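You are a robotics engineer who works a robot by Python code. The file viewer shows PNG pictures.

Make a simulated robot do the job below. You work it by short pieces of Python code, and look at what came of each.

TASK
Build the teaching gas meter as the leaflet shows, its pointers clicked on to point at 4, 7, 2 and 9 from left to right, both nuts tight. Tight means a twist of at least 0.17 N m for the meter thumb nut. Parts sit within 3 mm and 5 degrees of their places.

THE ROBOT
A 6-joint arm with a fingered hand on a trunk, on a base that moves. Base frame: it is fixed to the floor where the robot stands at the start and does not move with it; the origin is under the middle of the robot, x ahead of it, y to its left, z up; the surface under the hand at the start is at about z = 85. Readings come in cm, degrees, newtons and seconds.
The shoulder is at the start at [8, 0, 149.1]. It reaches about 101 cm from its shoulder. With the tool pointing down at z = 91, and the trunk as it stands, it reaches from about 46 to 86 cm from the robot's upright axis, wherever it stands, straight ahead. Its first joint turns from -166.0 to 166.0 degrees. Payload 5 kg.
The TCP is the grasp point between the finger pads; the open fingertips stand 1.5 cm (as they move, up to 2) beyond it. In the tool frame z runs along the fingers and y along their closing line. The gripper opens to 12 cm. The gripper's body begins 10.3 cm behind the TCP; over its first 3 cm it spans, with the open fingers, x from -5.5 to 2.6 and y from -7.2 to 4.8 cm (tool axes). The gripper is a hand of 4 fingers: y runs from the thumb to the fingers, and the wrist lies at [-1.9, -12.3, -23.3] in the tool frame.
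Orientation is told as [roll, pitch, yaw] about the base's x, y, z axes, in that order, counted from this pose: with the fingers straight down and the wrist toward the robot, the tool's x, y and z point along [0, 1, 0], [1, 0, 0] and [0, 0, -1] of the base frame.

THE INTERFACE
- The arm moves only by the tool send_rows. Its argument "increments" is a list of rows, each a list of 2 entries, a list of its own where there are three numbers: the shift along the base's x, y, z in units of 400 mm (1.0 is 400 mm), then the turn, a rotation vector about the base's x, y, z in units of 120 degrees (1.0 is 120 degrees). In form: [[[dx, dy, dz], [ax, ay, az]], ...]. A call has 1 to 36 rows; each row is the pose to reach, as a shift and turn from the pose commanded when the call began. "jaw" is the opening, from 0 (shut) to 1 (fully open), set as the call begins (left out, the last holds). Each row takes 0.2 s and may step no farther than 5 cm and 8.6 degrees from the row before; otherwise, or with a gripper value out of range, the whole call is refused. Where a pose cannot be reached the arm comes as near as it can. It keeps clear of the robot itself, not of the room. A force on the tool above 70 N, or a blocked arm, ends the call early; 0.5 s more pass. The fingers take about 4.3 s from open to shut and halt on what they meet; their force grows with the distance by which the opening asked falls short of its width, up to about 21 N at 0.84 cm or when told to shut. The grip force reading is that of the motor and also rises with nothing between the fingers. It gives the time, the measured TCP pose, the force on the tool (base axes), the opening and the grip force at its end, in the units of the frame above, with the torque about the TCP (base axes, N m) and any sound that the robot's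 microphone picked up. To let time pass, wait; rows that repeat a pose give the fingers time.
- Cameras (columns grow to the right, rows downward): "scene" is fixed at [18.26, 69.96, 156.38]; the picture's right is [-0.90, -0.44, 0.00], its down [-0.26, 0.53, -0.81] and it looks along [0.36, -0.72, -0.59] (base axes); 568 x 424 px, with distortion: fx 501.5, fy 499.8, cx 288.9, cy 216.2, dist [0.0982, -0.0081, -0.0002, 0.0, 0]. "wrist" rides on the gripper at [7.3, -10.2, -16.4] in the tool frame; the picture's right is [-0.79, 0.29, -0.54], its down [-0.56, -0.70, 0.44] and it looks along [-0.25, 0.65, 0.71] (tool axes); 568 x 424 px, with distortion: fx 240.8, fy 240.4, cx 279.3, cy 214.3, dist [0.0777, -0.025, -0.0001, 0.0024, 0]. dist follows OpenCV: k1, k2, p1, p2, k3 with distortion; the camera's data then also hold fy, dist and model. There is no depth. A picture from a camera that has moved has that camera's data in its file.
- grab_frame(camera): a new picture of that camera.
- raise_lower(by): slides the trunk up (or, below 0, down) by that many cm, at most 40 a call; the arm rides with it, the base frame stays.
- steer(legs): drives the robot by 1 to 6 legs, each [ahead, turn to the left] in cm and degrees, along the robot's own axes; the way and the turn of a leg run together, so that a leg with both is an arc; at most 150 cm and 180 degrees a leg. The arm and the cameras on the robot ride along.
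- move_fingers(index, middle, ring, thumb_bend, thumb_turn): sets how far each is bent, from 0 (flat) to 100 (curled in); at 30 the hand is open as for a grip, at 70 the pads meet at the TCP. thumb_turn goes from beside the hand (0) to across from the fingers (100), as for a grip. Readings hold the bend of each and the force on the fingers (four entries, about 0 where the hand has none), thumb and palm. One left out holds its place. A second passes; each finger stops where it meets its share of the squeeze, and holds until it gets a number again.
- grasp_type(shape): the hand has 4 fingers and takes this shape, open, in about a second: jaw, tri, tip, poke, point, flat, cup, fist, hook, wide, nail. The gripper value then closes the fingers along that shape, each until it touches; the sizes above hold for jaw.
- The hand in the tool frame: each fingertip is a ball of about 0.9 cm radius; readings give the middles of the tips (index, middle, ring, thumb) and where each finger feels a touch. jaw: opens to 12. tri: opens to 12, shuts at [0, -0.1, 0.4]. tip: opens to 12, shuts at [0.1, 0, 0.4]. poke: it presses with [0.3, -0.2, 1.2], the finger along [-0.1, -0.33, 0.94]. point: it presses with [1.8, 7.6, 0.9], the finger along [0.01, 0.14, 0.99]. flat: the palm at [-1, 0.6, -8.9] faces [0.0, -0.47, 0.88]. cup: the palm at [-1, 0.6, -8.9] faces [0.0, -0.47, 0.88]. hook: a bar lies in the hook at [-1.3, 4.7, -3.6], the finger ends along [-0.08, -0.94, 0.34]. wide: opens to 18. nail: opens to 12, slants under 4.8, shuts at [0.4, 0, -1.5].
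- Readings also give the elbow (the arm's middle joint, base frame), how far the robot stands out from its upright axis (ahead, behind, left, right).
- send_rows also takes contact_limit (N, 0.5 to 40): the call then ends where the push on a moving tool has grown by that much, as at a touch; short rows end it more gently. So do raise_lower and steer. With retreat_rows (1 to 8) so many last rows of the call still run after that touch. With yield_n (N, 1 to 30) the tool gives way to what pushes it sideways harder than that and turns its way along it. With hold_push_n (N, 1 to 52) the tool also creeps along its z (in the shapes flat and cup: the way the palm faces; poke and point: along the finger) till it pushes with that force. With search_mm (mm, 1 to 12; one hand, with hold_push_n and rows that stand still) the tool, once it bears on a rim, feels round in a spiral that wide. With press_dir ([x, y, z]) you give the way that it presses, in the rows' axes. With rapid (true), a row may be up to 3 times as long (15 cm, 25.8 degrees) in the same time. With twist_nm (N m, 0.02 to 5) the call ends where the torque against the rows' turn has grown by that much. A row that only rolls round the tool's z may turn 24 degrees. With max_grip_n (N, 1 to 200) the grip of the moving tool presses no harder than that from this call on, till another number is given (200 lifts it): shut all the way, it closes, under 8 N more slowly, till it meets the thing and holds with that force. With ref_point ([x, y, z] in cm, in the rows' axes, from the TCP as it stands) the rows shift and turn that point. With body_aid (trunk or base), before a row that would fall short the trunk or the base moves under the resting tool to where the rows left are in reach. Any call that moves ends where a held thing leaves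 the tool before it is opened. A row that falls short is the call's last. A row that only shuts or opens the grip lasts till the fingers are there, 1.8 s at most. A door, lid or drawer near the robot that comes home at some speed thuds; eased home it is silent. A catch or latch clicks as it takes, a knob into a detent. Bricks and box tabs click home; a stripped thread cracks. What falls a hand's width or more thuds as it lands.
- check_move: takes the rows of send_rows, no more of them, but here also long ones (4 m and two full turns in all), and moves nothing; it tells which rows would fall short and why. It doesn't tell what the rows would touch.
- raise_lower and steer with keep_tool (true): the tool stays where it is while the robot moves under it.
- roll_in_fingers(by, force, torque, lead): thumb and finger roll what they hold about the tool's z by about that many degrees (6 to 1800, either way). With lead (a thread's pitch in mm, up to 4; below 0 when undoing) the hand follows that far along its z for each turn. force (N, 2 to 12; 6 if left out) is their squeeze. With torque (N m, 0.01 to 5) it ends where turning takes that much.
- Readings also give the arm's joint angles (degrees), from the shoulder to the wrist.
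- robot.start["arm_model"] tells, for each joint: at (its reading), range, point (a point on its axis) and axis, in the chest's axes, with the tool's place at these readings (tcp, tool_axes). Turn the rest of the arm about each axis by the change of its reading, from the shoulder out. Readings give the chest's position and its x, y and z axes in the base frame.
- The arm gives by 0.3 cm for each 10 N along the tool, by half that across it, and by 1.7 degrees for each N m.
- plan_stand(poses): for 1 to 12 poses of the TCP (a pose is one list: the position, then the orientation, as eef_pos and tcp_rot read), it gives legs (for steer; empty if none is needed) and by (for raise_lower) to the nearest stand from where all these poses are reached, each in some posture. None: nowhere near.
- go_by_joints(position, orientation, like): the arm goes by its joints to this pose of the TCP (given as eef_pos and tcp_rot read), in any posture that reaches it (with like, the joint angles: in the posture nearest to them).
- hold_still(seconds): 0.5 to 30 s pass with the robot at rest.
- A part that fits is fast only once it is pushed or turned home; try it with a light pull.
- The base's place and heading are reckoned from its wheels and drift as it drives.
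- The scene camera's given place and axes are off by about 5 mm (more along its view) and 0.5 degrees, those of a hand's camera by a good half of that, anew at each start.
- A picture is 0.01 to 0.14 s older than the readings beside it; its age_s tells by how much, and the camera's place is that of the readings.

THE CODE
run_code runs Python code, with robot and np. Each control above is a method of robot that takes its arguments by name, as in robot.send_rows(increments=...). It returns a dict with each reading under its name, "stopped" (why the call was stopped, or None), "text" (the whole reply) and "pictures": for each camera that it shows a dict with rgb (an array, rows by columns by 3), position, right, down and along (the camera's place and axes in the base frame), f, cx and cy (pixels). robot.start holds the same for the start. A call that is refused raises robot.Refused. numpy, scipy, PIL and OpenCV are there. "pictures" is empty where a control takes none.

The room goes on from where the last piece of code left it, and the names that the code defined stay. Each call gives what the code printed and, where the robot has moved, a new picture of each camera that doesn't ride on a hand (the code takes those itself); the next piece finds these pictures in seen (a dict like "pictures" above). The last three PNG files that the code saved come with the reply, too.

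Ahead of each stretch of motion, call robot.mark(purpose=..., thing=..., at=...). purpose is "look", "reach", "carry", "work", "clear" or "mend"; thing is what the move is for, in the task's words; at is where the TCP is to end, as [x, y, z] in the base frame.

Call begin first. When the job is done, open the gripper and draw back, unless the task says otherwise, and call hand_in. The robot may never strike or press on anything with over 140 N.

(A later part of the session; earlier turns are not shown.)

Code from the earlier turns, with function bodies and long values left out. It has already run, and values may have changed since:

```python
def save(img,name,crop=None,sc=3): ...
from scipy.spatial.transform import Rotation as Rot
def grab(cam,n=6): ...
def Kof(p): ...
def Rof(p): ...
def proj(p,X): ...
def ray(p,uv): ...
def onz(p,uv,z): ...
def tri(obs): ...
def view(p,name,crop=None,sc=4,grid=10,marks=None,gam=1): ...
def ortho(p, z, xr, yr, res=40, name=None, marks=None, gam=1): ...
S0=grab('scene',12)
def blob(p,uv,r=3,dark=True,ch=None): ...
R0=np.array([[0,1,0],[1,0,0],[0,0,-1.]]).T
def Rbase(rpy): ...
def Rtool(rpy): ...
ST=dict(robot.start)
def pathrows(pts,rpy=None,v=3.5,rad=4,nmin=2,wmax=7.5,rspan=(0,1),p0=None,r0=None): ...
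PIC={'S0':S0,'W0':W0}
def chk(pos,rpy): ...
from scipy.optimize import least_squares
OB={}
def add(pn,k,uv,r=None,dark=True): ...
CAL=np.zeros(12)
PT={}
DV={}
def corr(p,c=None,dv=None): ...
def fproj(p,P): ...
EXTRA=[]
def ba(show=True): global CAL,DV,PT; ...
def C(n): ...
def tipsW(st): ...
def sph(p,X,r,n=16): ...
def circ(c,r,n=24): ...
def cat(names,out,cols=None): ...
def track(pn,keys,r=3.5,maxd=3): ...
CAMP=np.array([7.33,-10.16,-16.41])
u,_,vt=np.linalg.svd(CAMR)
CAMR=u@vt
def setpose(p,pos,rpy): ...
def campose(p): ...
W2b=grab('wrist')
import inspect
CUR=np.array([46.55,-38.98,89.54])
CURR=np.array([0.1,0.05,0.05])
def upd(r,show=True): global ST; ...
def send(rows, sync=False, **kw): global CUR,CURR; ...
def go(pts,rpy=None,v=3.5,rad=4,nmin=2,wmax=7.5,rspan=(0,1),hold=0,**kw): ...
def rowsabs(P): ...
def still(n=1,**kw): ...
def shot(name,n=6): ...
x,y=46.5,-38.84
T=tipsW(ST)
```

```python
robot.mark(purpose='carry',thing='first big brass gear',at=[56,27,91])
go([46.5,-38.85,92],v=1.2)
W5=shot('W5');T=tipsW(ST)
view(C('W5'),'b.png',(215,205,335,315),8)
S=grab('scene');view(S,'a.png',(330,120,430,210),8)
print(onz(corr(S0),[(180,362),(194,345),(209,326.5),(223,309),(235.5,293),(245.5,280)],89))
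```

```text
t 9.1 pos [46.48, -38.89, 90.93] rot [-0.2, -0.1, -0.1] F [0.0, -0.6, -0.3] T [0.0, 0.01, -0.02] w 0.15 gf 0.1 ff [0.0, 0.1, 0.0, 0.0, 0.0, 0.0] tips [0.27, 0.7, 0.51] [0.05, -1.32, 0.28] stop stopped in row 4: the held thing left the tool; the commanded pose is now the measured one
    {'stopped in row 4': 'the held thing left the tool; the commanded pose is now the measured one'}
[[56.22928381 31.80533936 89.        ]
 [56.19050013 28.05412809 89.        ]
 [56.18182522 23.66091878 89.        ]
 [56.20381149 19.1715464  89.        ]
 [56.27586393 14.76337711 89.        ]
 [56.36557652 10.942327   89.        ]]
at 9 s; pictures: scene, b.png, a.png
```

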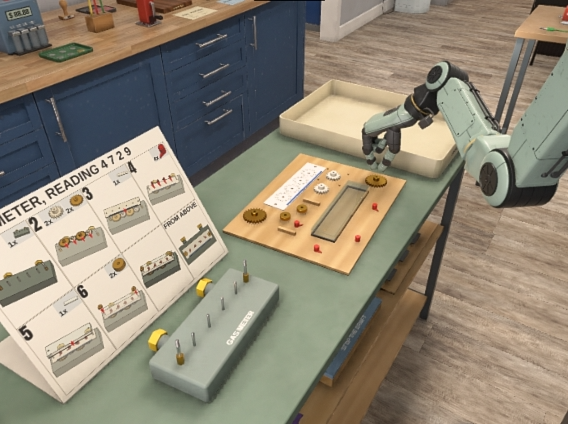

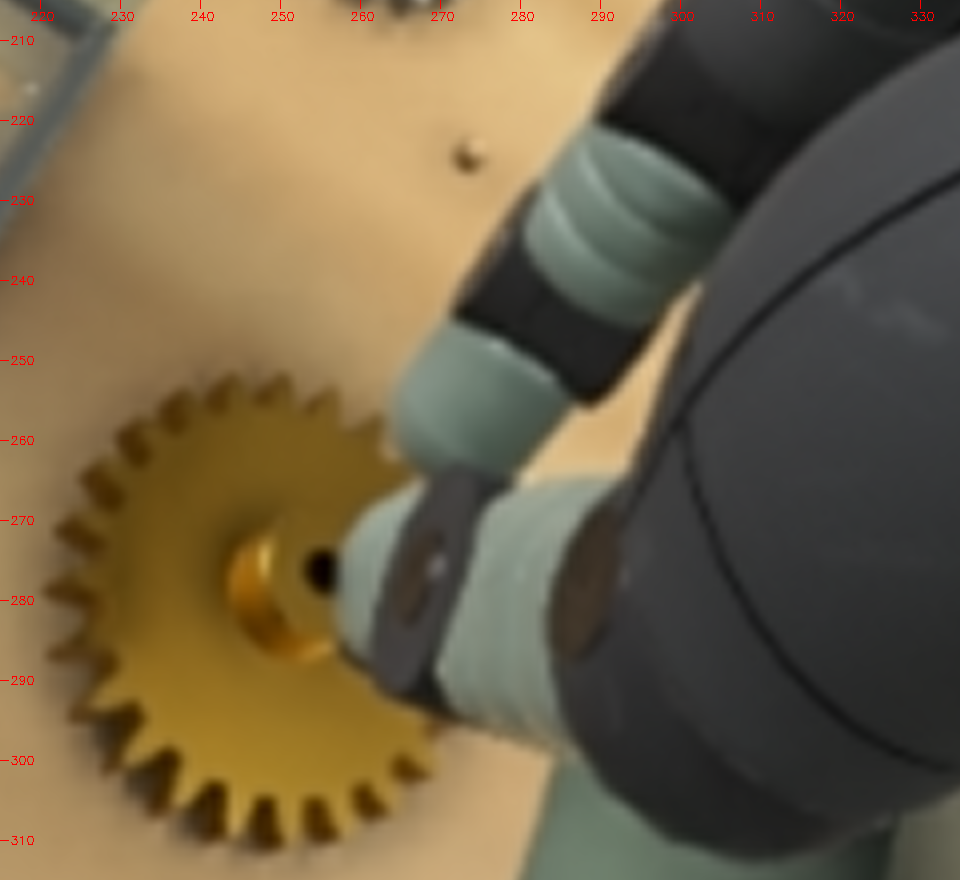

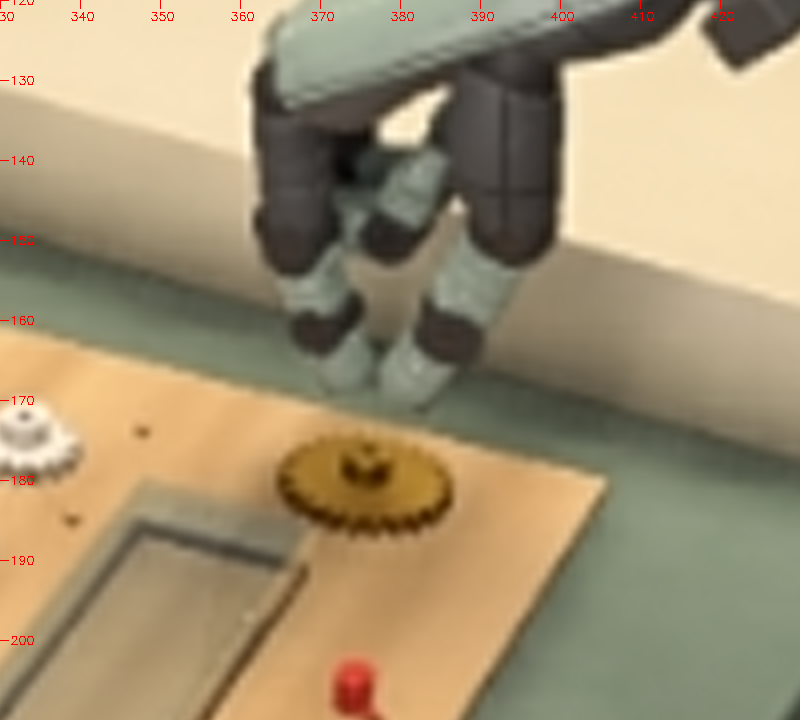

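```python
robot.mark(purpose='mend',thing='first big brass gear',at=[46.5,-39,87])
upd(robot.grasp_type(shape='nail'));print(ST['bend'])
go([46.5,-39.0,89.3],(0,0,0),v=1,jaw=0.225,hold=2);print(ST['fingertips'],ST['bend'])
W6=shot('W6');T=tipsW(ST)
view(C('W6'),'b.png',(215,205,335,315),8,marks=np.r_[sph(C('W6'),T[0],.85),sph(C('W6'),T[3],.95)])
S=grab('scene');view(S,'a.png',(330,120,430,210),8)
```

```text
t 10.0 pos [46.5, -38.92, 90.91] rot [-0.1, -0.1, -0.1] F [0.1, -0.1, 0.1] T [0.03, 0.02, 0.01] w 10.91 gf 0.2 ff [0.0, 0.0, 0.1, 0.0, 0.1, 0.0] tips [-0.04, 6.32, 0.48] [0.01, -6.68, 0.34] stop None
[33.0, 93.0, 95.0, 34.0, 98.0]
t 11.5 pos [46.48, -38.96, 89.43] rot [-0.1, -0.1, -0.1] F [0.4, 0.1, -0.5] T [-0.03, 0.01, 0.04] w 4.08 gf 2.0 ff [0.0, 0.0, 0.0, 0.1, 0.0, 0.0] tips [0.26, 2.51, -1.49] [0.18, -2.99, -1.65] stop None
    {'mean force': [-0.3, 0.3, -0.08]}
[[0.26, 2.51, -1.49], [-1.04, -0.48, -5.56], [-3.32, -0.75, -6.49], [0.18, -2.99, -1.65]] [71.0, 93.0, 95.0, 45.0, 100.0]
at 12 s; pictures: scene, b.png, a.png
```

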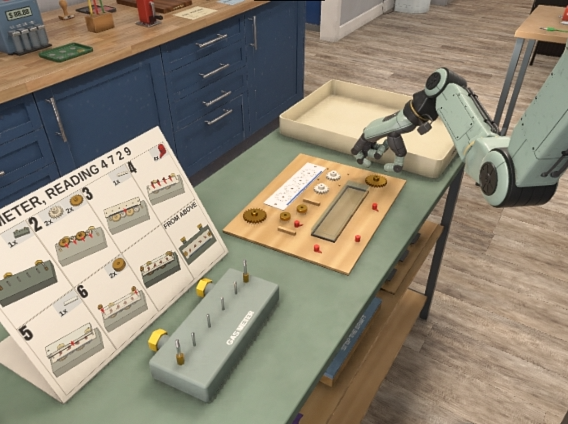

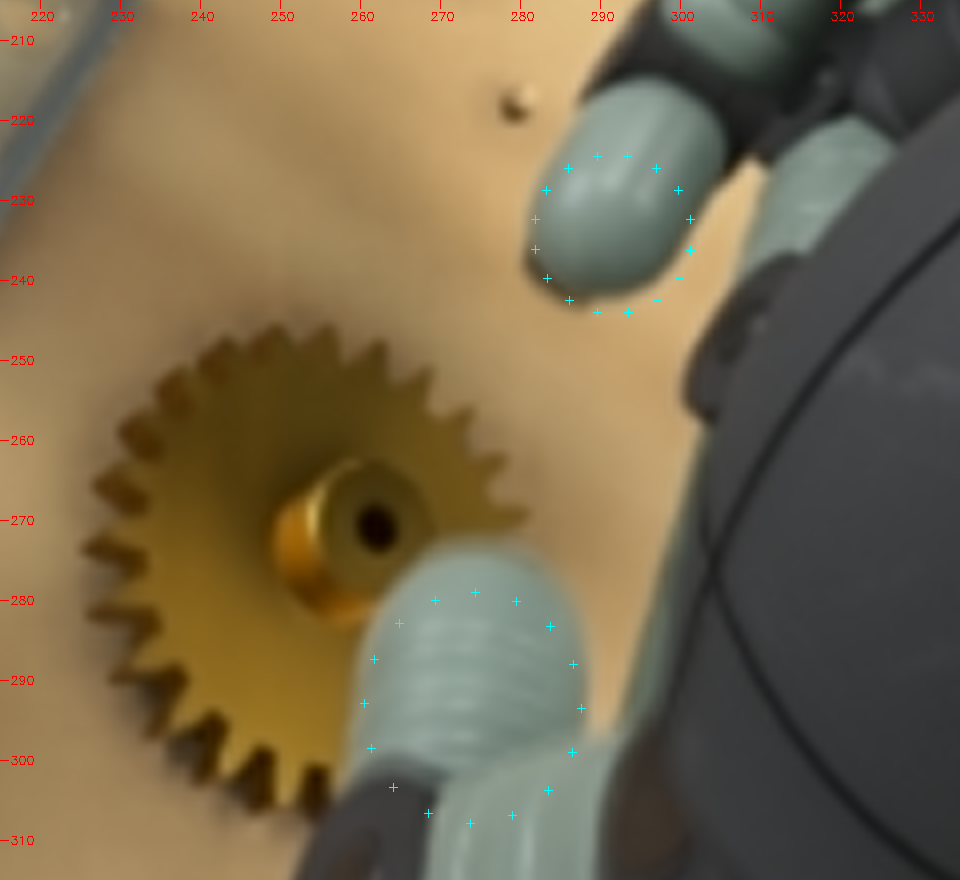

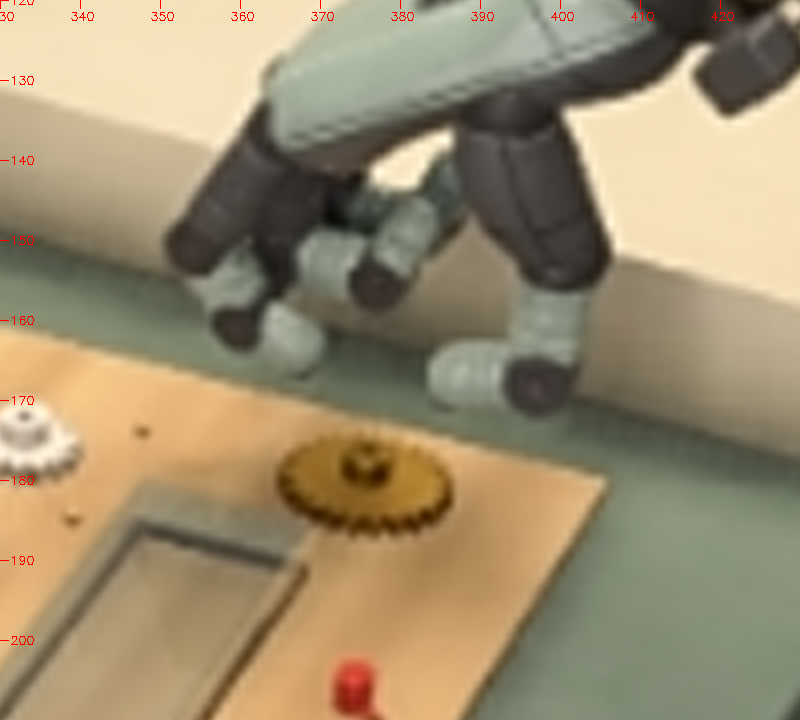

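```python
print(robot.check_move(increments=[[[0,0,0],[0,0,0]]])['text'],CUR)
W6=shot('W6');T=tipsW(ST)
view(C('W6'),'b.png',(215,205,335,315),8,marks=np.r_[sph(C('W6'),T[0],.85),sph(C('W6'),T[3],.95)])
S=grab('scene',12);view(S,'a.png',(345,140,410,195),14)
print(onz(C('W6'),blob(W6,(262,271),5),87.58))
m=track('W6',['w1','w2','hL','h1','h2','h3','h4','n1','n2'])
```

```text
every row is in reach
fingertips at the last pose, as now bent (base frame): [[48.8, -38.5, 90.8], [46.0, -40.1, 94.9], [45.5, -42.2, 95.8], [43.8, -38.7, 91.0]] [ 46.495  -38.99    89.3325]
[[ 46.39356451 -38.6652633   87.58      ]]
w1 [-0.3 -0.3]; w2 [-0.3 -0.2]; hL [-0.3  0. ]; h1 [-0.3 -0.1]; h2 [-0.4 -0.1]; h3 [-0.1  0. ]; h4 [-0.2 -0.2]; n1 [-0.5 -0. ]; n2 [-0.5 -0.1];
at 12 s; pictures: scene, b.png, a.png
```

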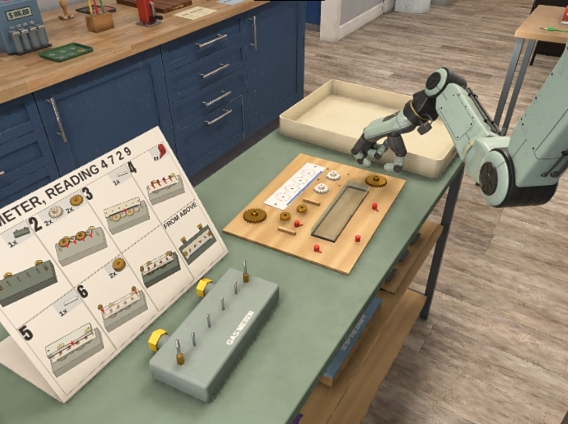

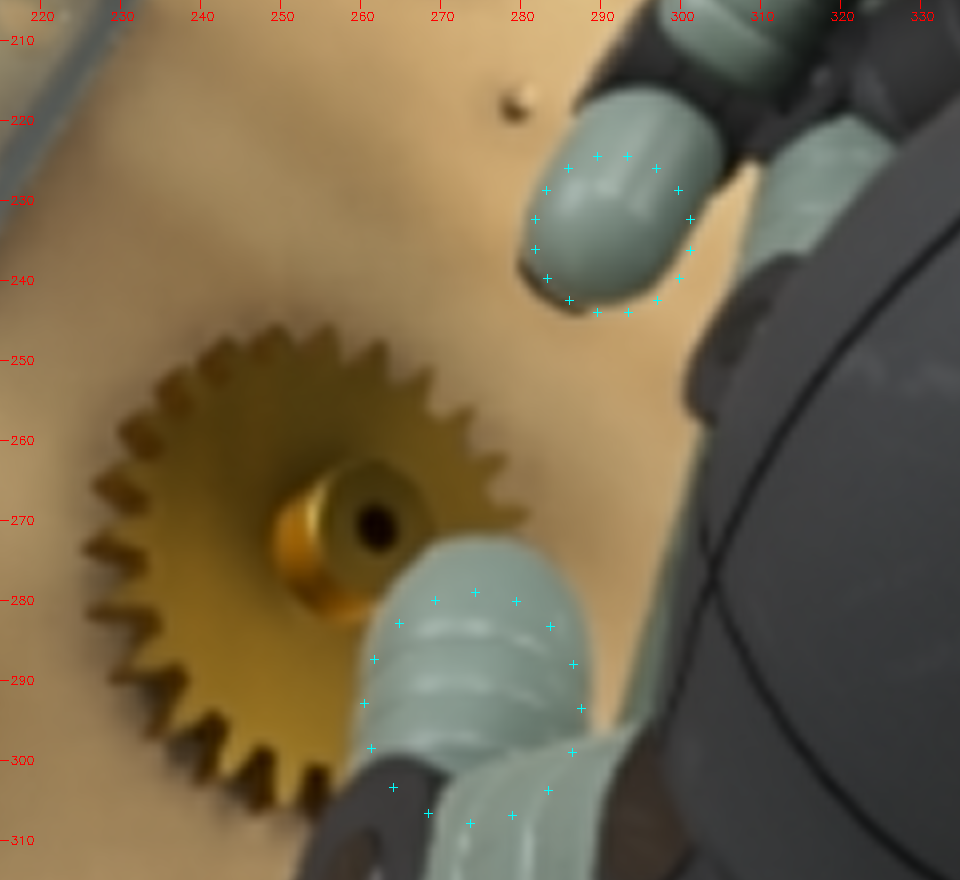

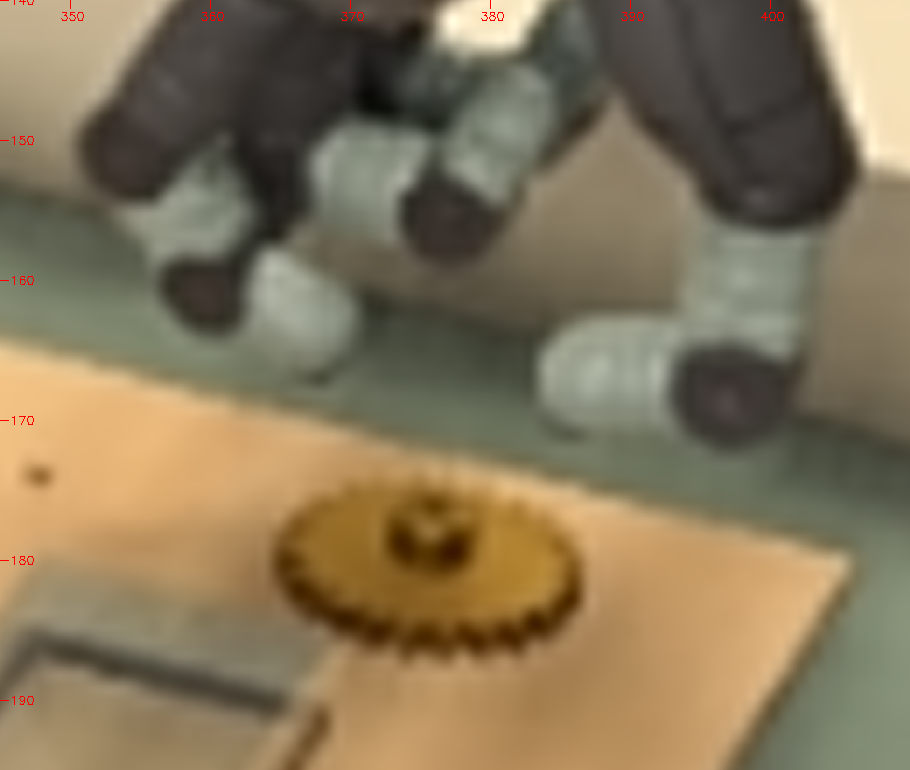

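```python
go([46.48,-39.03,86.35],(0,0,0),v=1.2)
still(2,hold_push_n=3)
still(2,jaw=0,max_grip_n=8,hold_push_n=3)
W7=shot('W7');T=tipsW(ST)
view(C('W7'),'b.png',(225,205,345,315),8,marks=np.r_[sph(C('W7'),T[0],.85),sph(C('W7'),T[3],.95)])
S=grab('scene',12);view(S,'a.png',(345,140,410,195),14)
```

```text
t 13.1 pos [46.49, -39.04, 86.29] rot [-0.1, 0.0, -0.1] F [1.0, 0.9, -0.6] T [0.0, 0.0, 0.01] w 2.67 gf 0.0 ff [0.0, 0.0, 0.1, 0.1, 0.1, 0.1] tips [0.4, 2.22, -1.51] [0.37, -2.29, -1.67] stop None
t 13.9 pos [46.48, -39.0, 86.08] rot [-0.1, 0.0, -0.1] F [0.2, 0.3, -0.1] T [-0.02, 0.01, -0.03] w 2.67 gf 0.1 ff [0.0, 0.1, 0.0, 0.1, 0.0, 0.1] tips [0.4, 2.22, -1.51] [0.37, -2.29, -1.67] stop None
    {'mean force': [0.09, 0.07, -0.21]}
t 16.0 pos [46.44, -39.04, 86.07] rot [-0.2, -0.1, -0.1] F [0.5, 1.2, 3.2] T [-0.03, -0.04, 0.0] w 0.76 gf 8.5 ff [7.9, 0.0, 0.1, 0.1, 8.2, 0.1] tips [0.55, 0.99, -1.37] [0.25, -1.86, -1.74] stop None
    {'mean force': [-0.48, 0.95, 3.83], 'touch': [[0.3, 0.32, -1.19], None, None, [0.28, -1.23, -1.49]]}
at 16 s; pictures: scene, b.png, a.png
```

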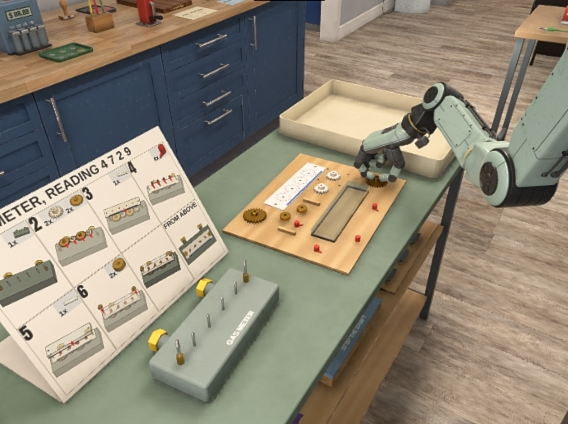

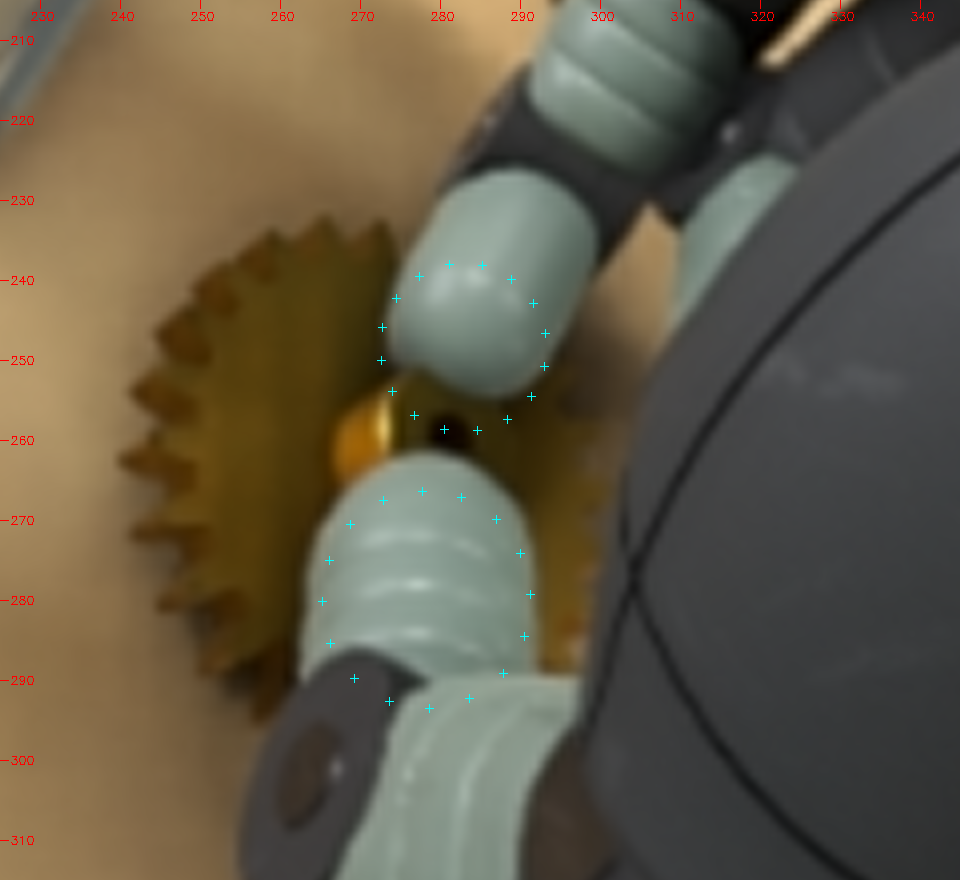

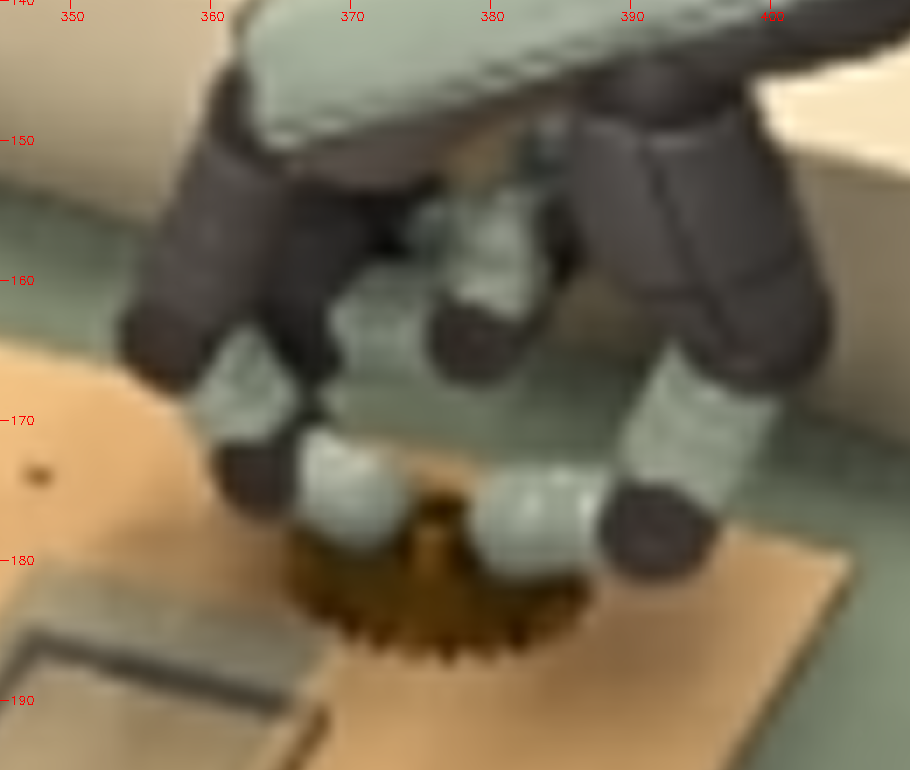

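```python
robot.mark(purpose='carry',thing='first big brass gear',at=[56.5,27.7,92])
send(rowsabs([CUR+[0,0,d] for d in(0.3,0.9,1.7,2.5,3.3,4.1,4.7,5)]))
W8=shot('W8');T=tipsW(ST)
view(C('W8'),'b.png',(225,205,345,315),8)
S=grab('scene',12);view(S,'a.png',(345,120,410,195),12)
```

```text
t 18.0 pos [46.43, -39.1, 90.83] rot [-0.2, 0.0, -0.1] F [-0.4, -0.1, -0.9] T [-0.01, -0.01, -0.02] w 0.66 gf 8.3 ff [7.1, 0.0, 0.0, 0.0, 7.0, 0.1] tips [0.49, 1.01, -1.36] [0.25, -1.86, -1.74] stop None
    {'touch': [[0.35, 0.3, -1.05], None, None, [0.23, -1.15, -1.28]]}
at 18 s; pictures: scene, b.png, a.png
```

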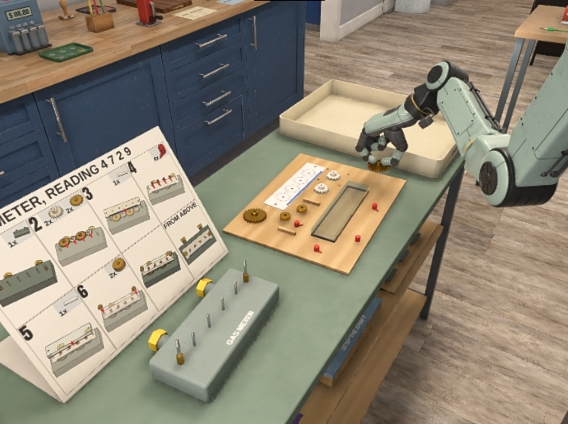

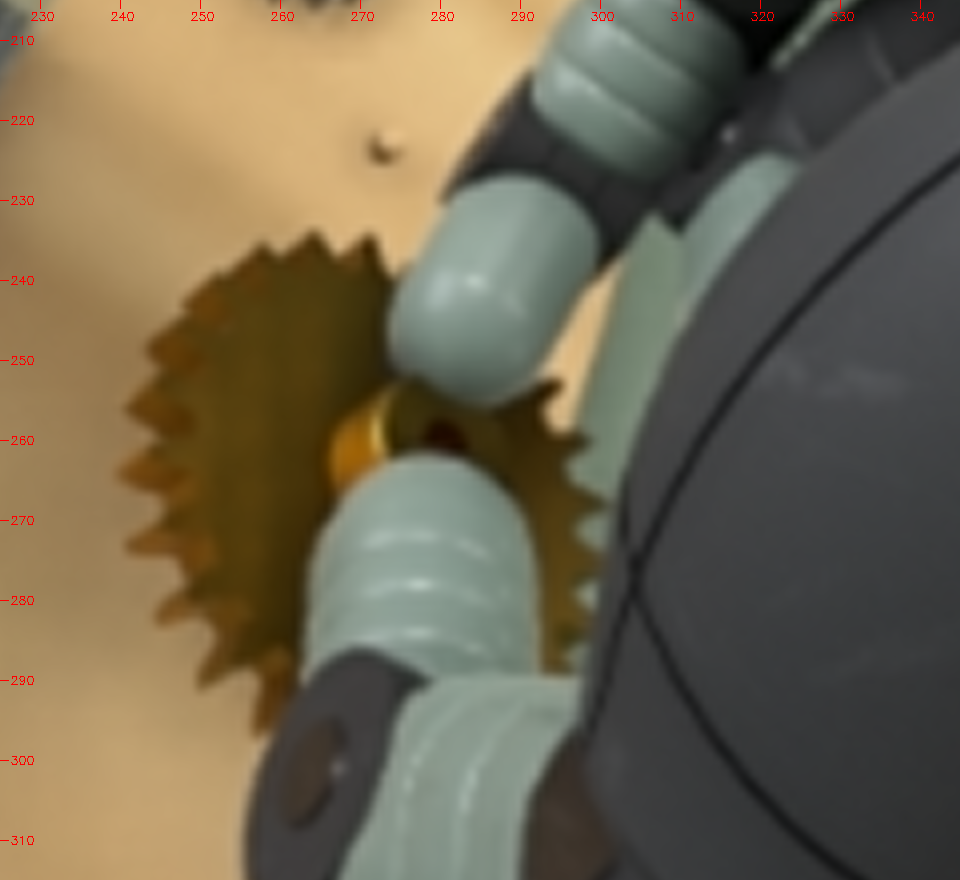

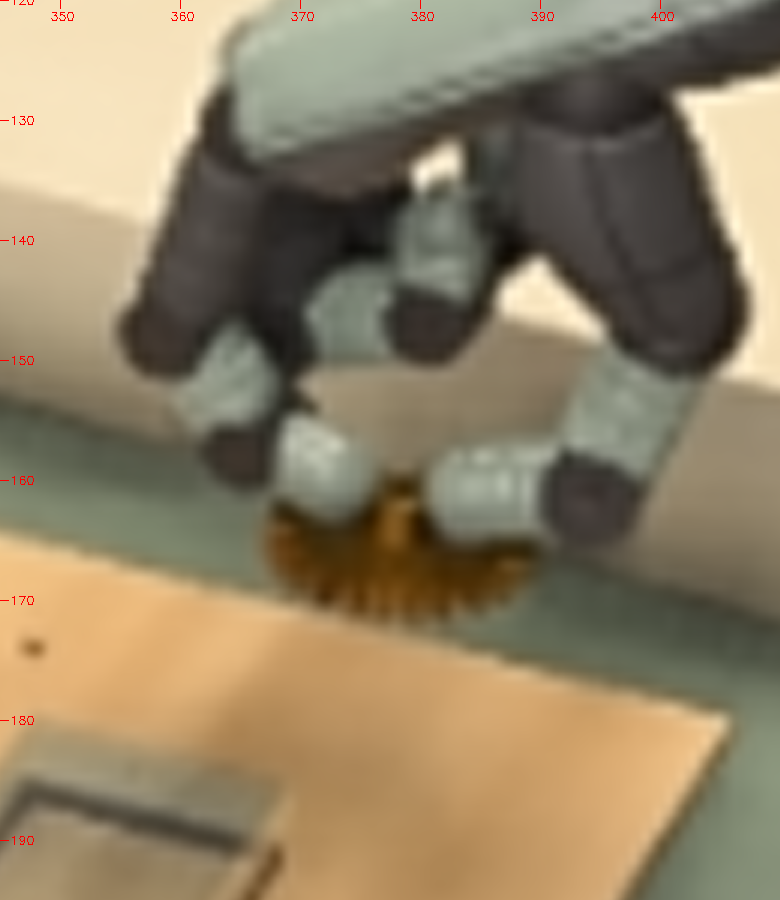

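```python
go([[48,-32,98],[55.5,12,99]],(0,0,0),v=4,rad=8)
W9=shot('W9');view(C('W9'),'a.png',None,2.2,grid=20)
go([56.5,27,96.5],(0,0,0),v=3.5)
W10=shot('W10');view(C('W10'),'b.png',None,2.2,grid=20)
```

```text
t 22.4 pos [55.49, 12.07, 98.99] rot [-0.2, 0.0, -0.1] F [-0.5, 0.2, -1.9] T [0.02, -0.02, 0.05] w 0.65 gf 8.3 ff [6.9, 0.1, 0.1, 0.1, 6.9, 0.1] tips [0.53, 0.95, -1.43] [0.25, -1.86, -1.74] stop None
    {'touch': [[0.3, 0.22, -1.08], None, None, [0.26, -1.14, -1.28]]}
t 24.1 pos [56.51, 27.05, 96.32] rot [-0.3, 0.0, -0.2] F [0.1, -0.4, -2.0] T [0.0, 0.01, -0.01] w 0.65 gf 8.0 ff [6.8, 0.0, 0.1, 0.1, 6.8, 0.0] tips [0.53, 0.95, -1.43] [0.25, -1.86, -1.74] stop None
    {'touch': [[0.32, 0.25, -1.05], None, None, [0.29, -1.16, -1.25]]}
at 24 s; pictures: scene, a.png, b.png
```

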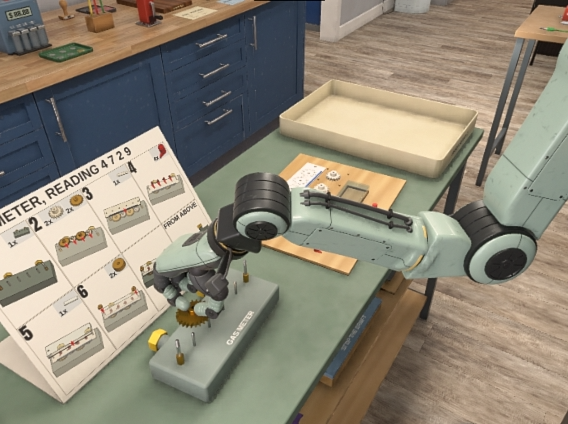

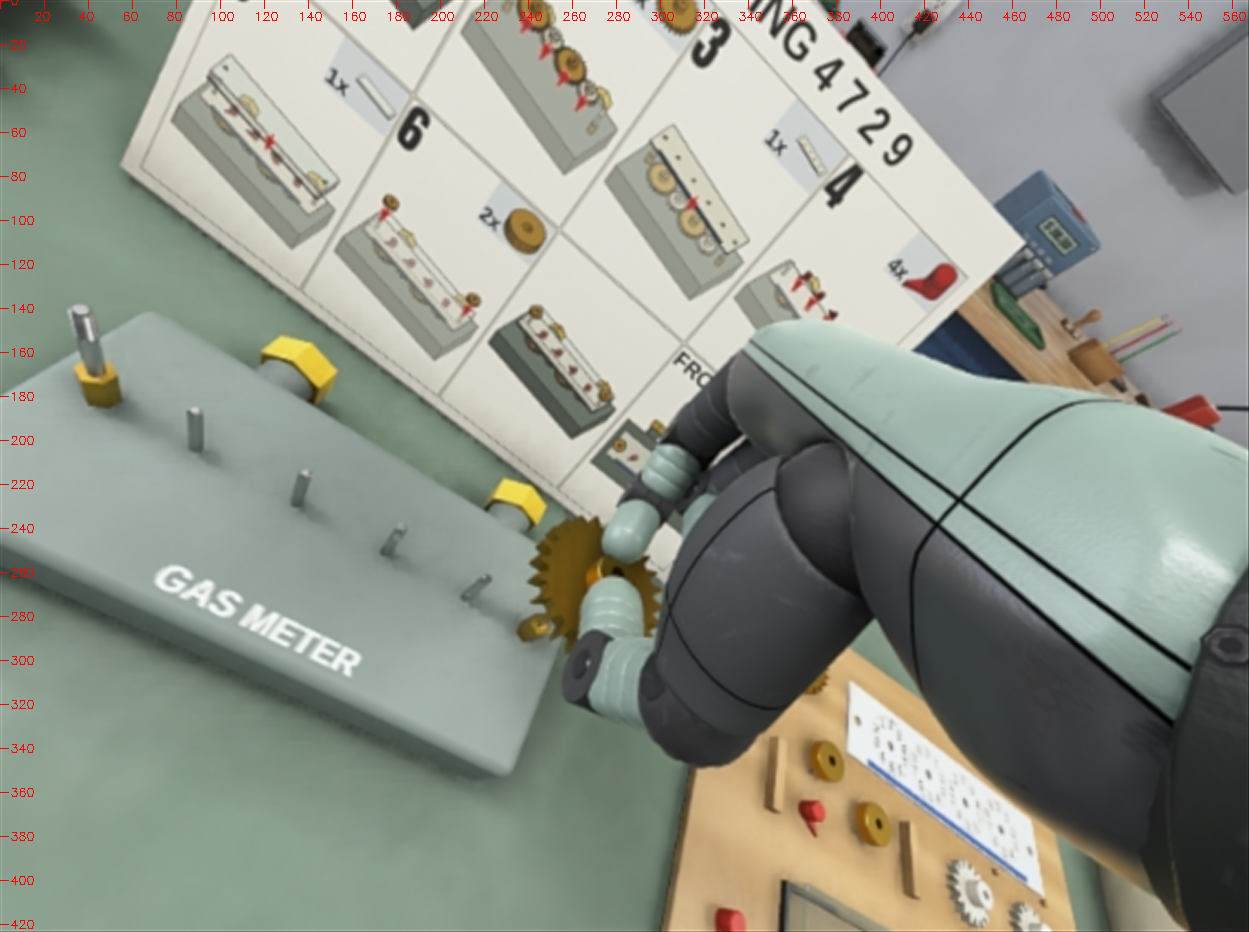

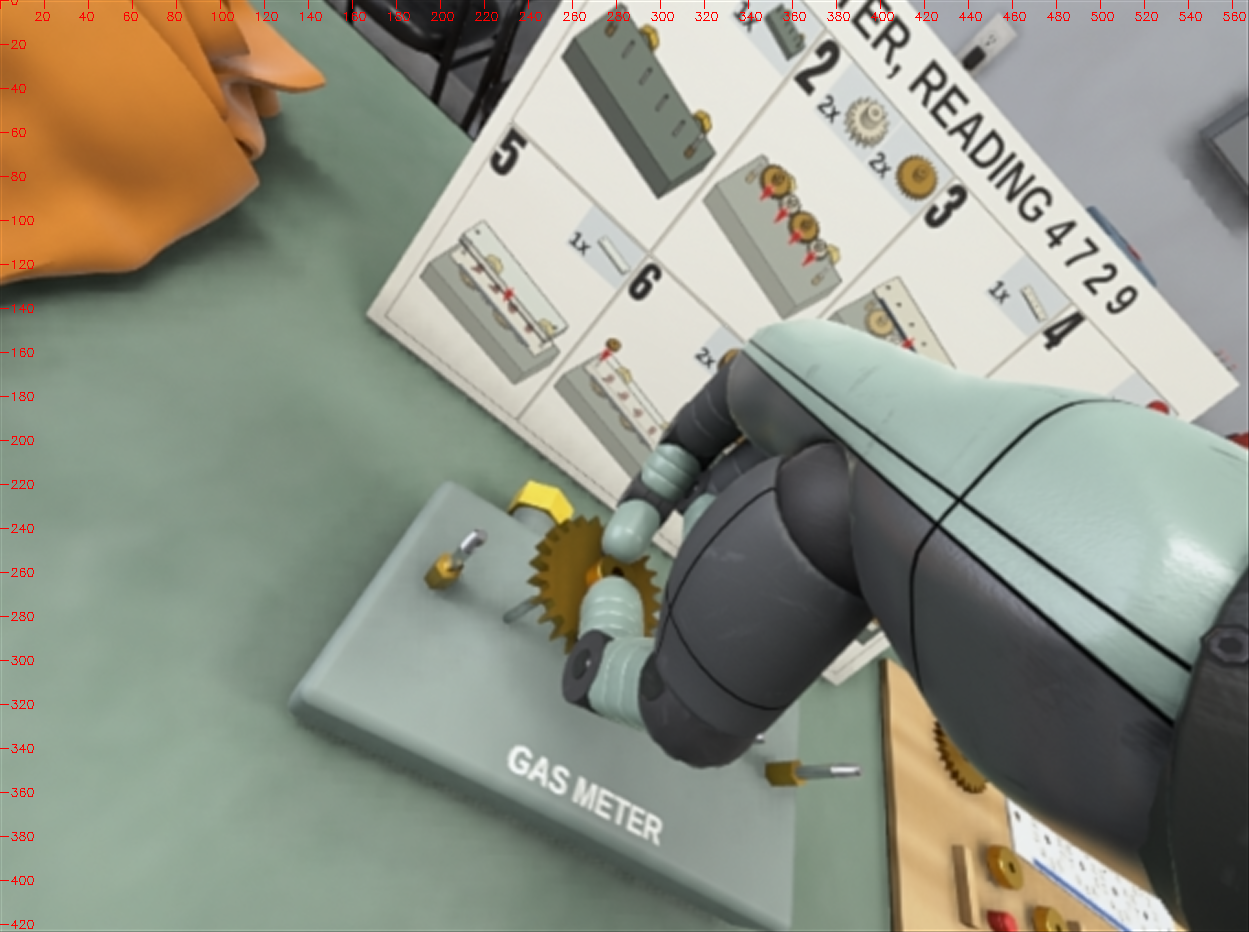

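```python
view(W9,'a.png',(20,125,160,245),9,grid=5)
view(W9,'b.png',(160,220,270,300),10,grid=5)
view(W10,'t1.png',(185,230,255,295),10,grid=5);view(W10,'t2.png',(330,320,400,385),10,grid=5);cat(['t1.png','t2.png'],'c.png')
m=track('W9',['n1','n2','hL','h1','h2','w1']);m=track('W10',['n1'])
```

```text
n1 [ 1.2 -1.7]; n2 [ 1.3 -1.8]; hL [ 0.8 -1.9]; h1 [ 1.2 -1.1]; h2 [ 1.1 -1.4]; 
n1 [ 0.9 -2.4];
at 24 s; pictures: a.png, b.png, c.png
```

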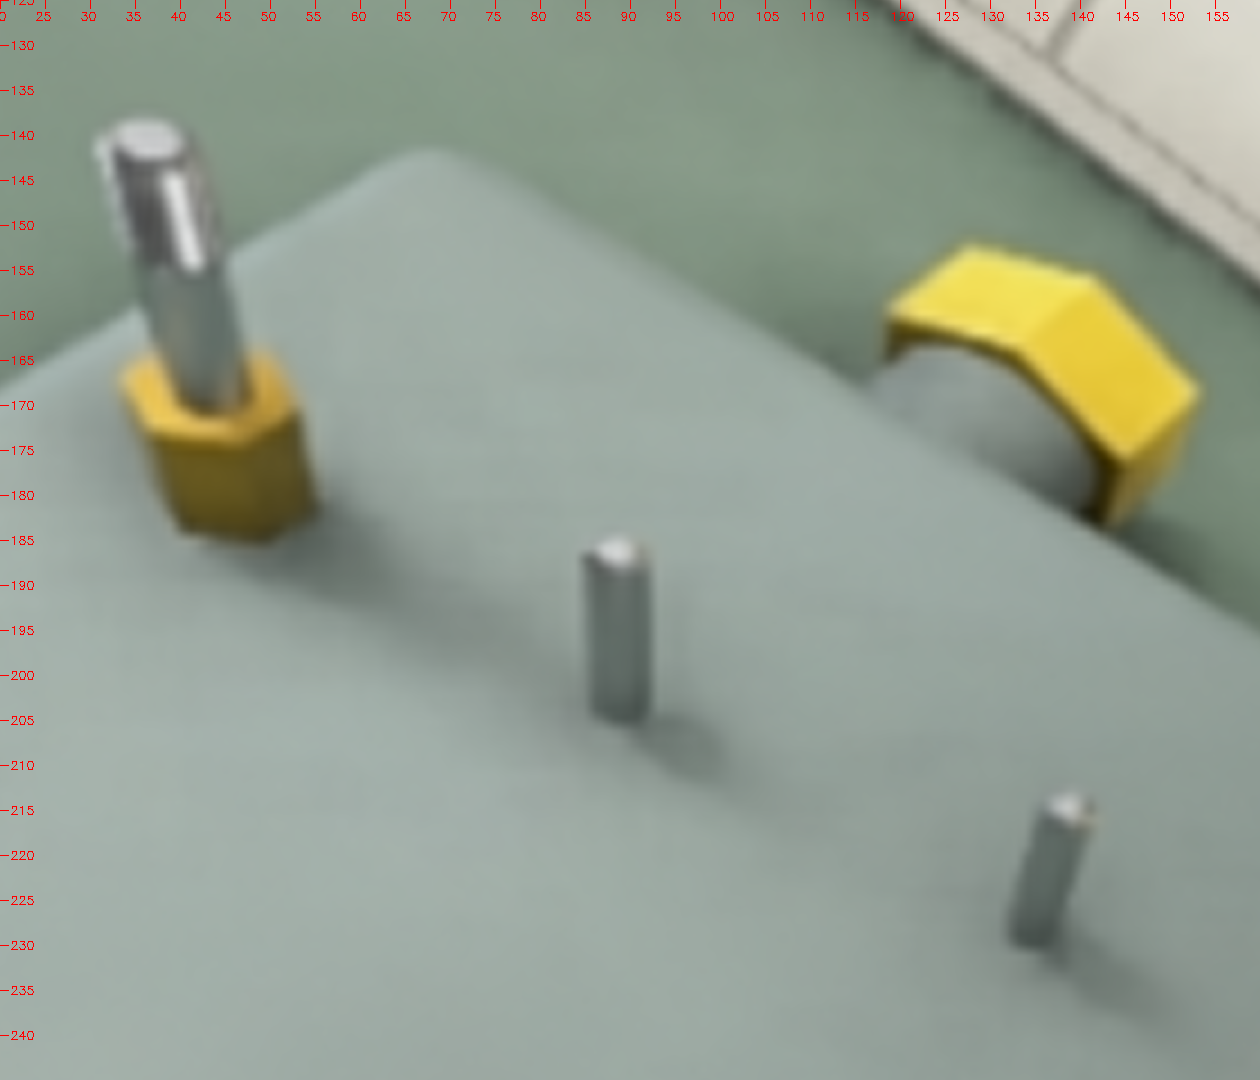

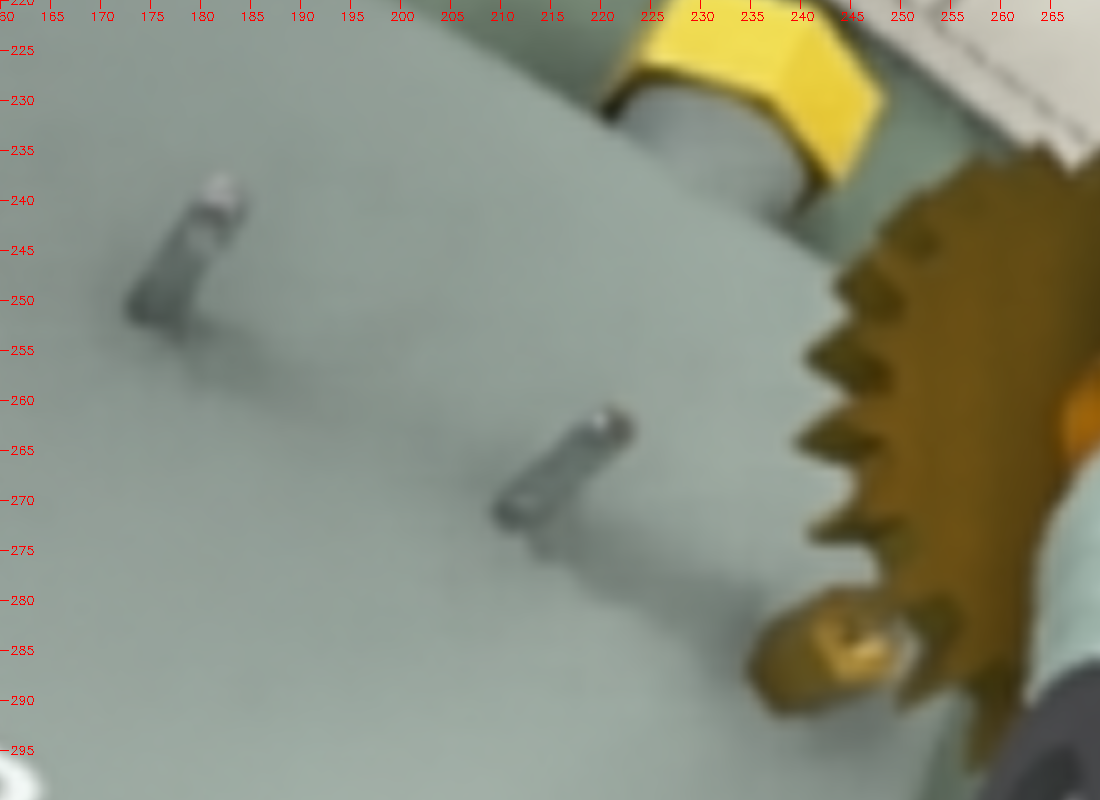

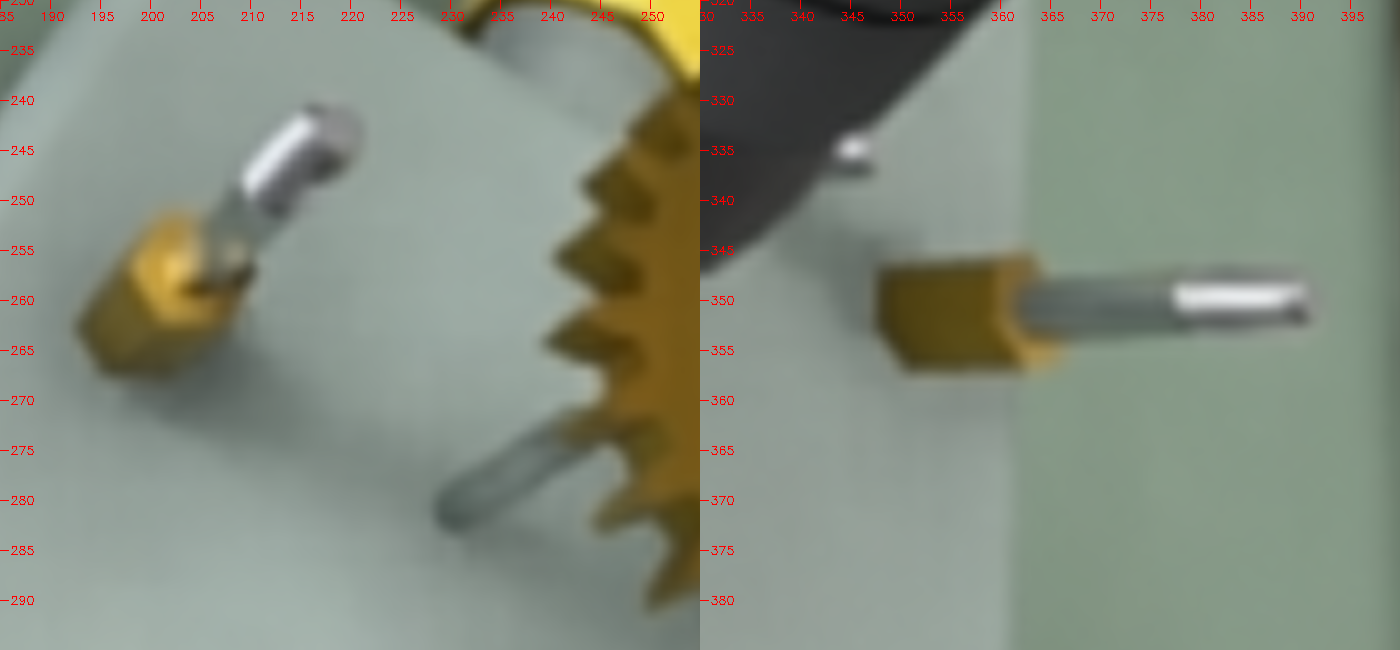

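```python
for k,uv in dict(sL=(176.7,339.7),p1=(192.5,332.6),p2=(207.5,314.3),p3=(221.7,297.2),p4=(234.5,281),sR=(244.5,260.2),b1=(194.2,344.8),b2=(209,326.3),b3=(223,308.8),b4=(235.5,292.9)).items(): add('S0',k,uv)
for k,uv in dict(sL=(36.4,140.4),p1=(88.5,186.3),p2=(138.5,214.5),p3=(182.2,239.2),p4=(221,262.3),b1=(89,203.6),b2=(134.3,228.7),b3=(175.3,250.6),b4=(211.3,271),kL=(43.4,168.6),kR=(245.5,283.8)).items(): add('W9',k,uv)
for k,uv in dict(sL=(218.5,243.2),b1=(230.7,281),sR=(390.3,350.2),p4=(346,335.5),kL=(204.2,256.5),kR=(363,351.2)).items(): add('W10',k,uv)
src=inspect.getsource(ba) if False else None
def ba(show=True,sp=0.045,sr=0.06):
    global CAL,PT,DV
    ks=sorted({k for _,k in OB if sum(kk==k for _,kk in OB)>=2});vs=sorted({v for v,k in OB if k in ks})
    X0=[tri([(corr(PIC[v]),uv) for (v,kk),uv in OB.items() if kk==k])[0] for k in ks]
    idx={v:[i for i,k in enumerate(ks) if (v,k) in OB] for v in vs}
    U={v:np.array([OB[(v,ks[i])] for i in idx[v]]) for v in vs}
    Wt={v:np.array([0.7 if ks[i][0]=='c' else 0.4 if ks[i][0] in 'bk' else 0.25 for i in idx[v]])[:,None] for v in vs}
    def res(x,det=False):
        c=x[:12];X=x[12:12+3*len(ks)].reshape(-1,3);dv=x[12+3*len(ks):].reshape(-1,6)
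        r=[c/np.array([.2,.2,.25,.2,.2,.2,.4,.4,.7,.35,.35,.35]),(dv/np.array([sp]*3+[sr]*3)).ravel()];D={}
        for j,v in enumerate(vs):
            e=fproj(corr(PIC[v],c,dv[j]),X[idx[v]])-U[v];D[v]=e;r.append((e/Wt[v]).ravel())
        for f in EXTRA: r.append(np.ravel(f(c,dict(zip(ks,X)))))
        return D if det else np.concatenate(r)
    s=least_squares(res,np.r_[CAL,np.ravel(X0),np.ravel([DV.get(v,np.zeros(6)) for v in vs])],loss='soft_l1',f_scale=2,max_nfev=12)
    CAL=s.x[:12];X=s.x[12:12+3*len(ks)].reshape(-1,3);PT=dict(zip(ks,X));DV=dict(zip(vs,s.x[12+3*len(ks):].reshape(-1,6)))
    sd=np.sqrt(np.diag(np.linalg.inv(s.jac.T@s.jac)))
    print('CAL',CAL.round(2),'sd',sd[:6].round(2))
    D=res(s.x,True)
    print({v:round(float(np.sqrt((e**2).mean())),2) for v,e in D.items()},'DV rms',np.sqrt((np.array(list(DV.values()))**2).mean(0)).round(3))
    for v,e in D.items():
        for i,ee in zip(idx[v],e):
            if np.abs(ee).max()>0.9: print('  out',v,ks[i],ee.round(1))
    for i,k in enumerate(ks):
        if show is True or (show and any(k.startswith(t) for t in show)): print(k,X[i].round(2),sd[12+3*i:15+3*i].round(2))
ba()
```

```text
CAL [ 0.03  0.08 -0.01 -0.11  0.05 -0.46 -0.5   0.02 -0.29  0.32 -0.36 -0.06] sd [0.19 0.19 0.24 0.12 0.1  0.06]
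{'S0': 0.2, 'W0': 0.1, 'W1': 0.11, 'W10': 0.2, 'W2': 0.06, 'W3': 0.06, 'W6': 0.07, 'W9': 0.13} DV rms [0.022 0.021 0.014 0.022 0.019 0.016]
b1 [56.28 28.21 89.39] [0.23 0.2  0.25]
b2 [56.27 23.83 89.34] [0.24 0.2  0.26]
b3 [56.28 19.4  89.41] [0.24 0.21 0.27]
b4 [56.28 15.03 89.39] [0.24 0.21 0.29]
c1 [ 70.41 -43.9   85.81] [0.31 0.25 0.35]
c2 [ 39.64 -43.15  85.59] [0.23 0.21 0.29]
c3 [71.57 -4.01 85.61] [0.27 0.24 0.27]
g1 [ 46.41 -38.78  87.36] [0.23 0.2  0.23]
g3 [ 67.25 -11.59  87.42] [0.23 0.22 0.24]
h1 [ 64.79 -21.63  86.03] [0.23 0.21 0.23]
h2 [ 64.46 -26.01  86.02] [0.23 0.21 0.23]
h3 [ 64.14 -30.39  86.01] [0.24 0.21 0.24]
h4 [ 63.75 -34.77  86.05] [0.24 0.21 0.24]
hL [ 65.08 -17.94  86.03] [0.23 0.21 0.23]
hR [ 63.44 -38.44  86.13] [0.24 0.21 0.25]
kL [56.31 31.96 91.1 ] [0.23 0.2  0.25]
kR [56.21 11.37 91.17] [0.23 0.22 0.25]
n1 [ 60.41 -13.9   87.01] [0.23 0.21 0.23]
n2 [ 58.2  -18.39  87.01] [0.23 0.21 0.23]
p1 [56.26 28.23 92.45] [0.23 0.2  0.24]
p2 [56.3  23.86 92.4 ] [0.23 0.2  0.24]
p3 [56.29 19.49 92.45] [0.23 0.2  0.25]
p4 [56.26 15.09 92.39] [0.23 0.21 0.24]
sL [56.26 31.93 94.76] [0.23 0.2  0.23]
sR [56.18 11.48 94.77] [0.27 0.37 0.35]
w1 [ 57.66 -28.9   87.34] [0.23 0.2  0.23]
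w2 [ 57.25 -36.    87.35] [0.23 0.2  0.23]
at 24 s; pictures: none, as the robot has not moved
```

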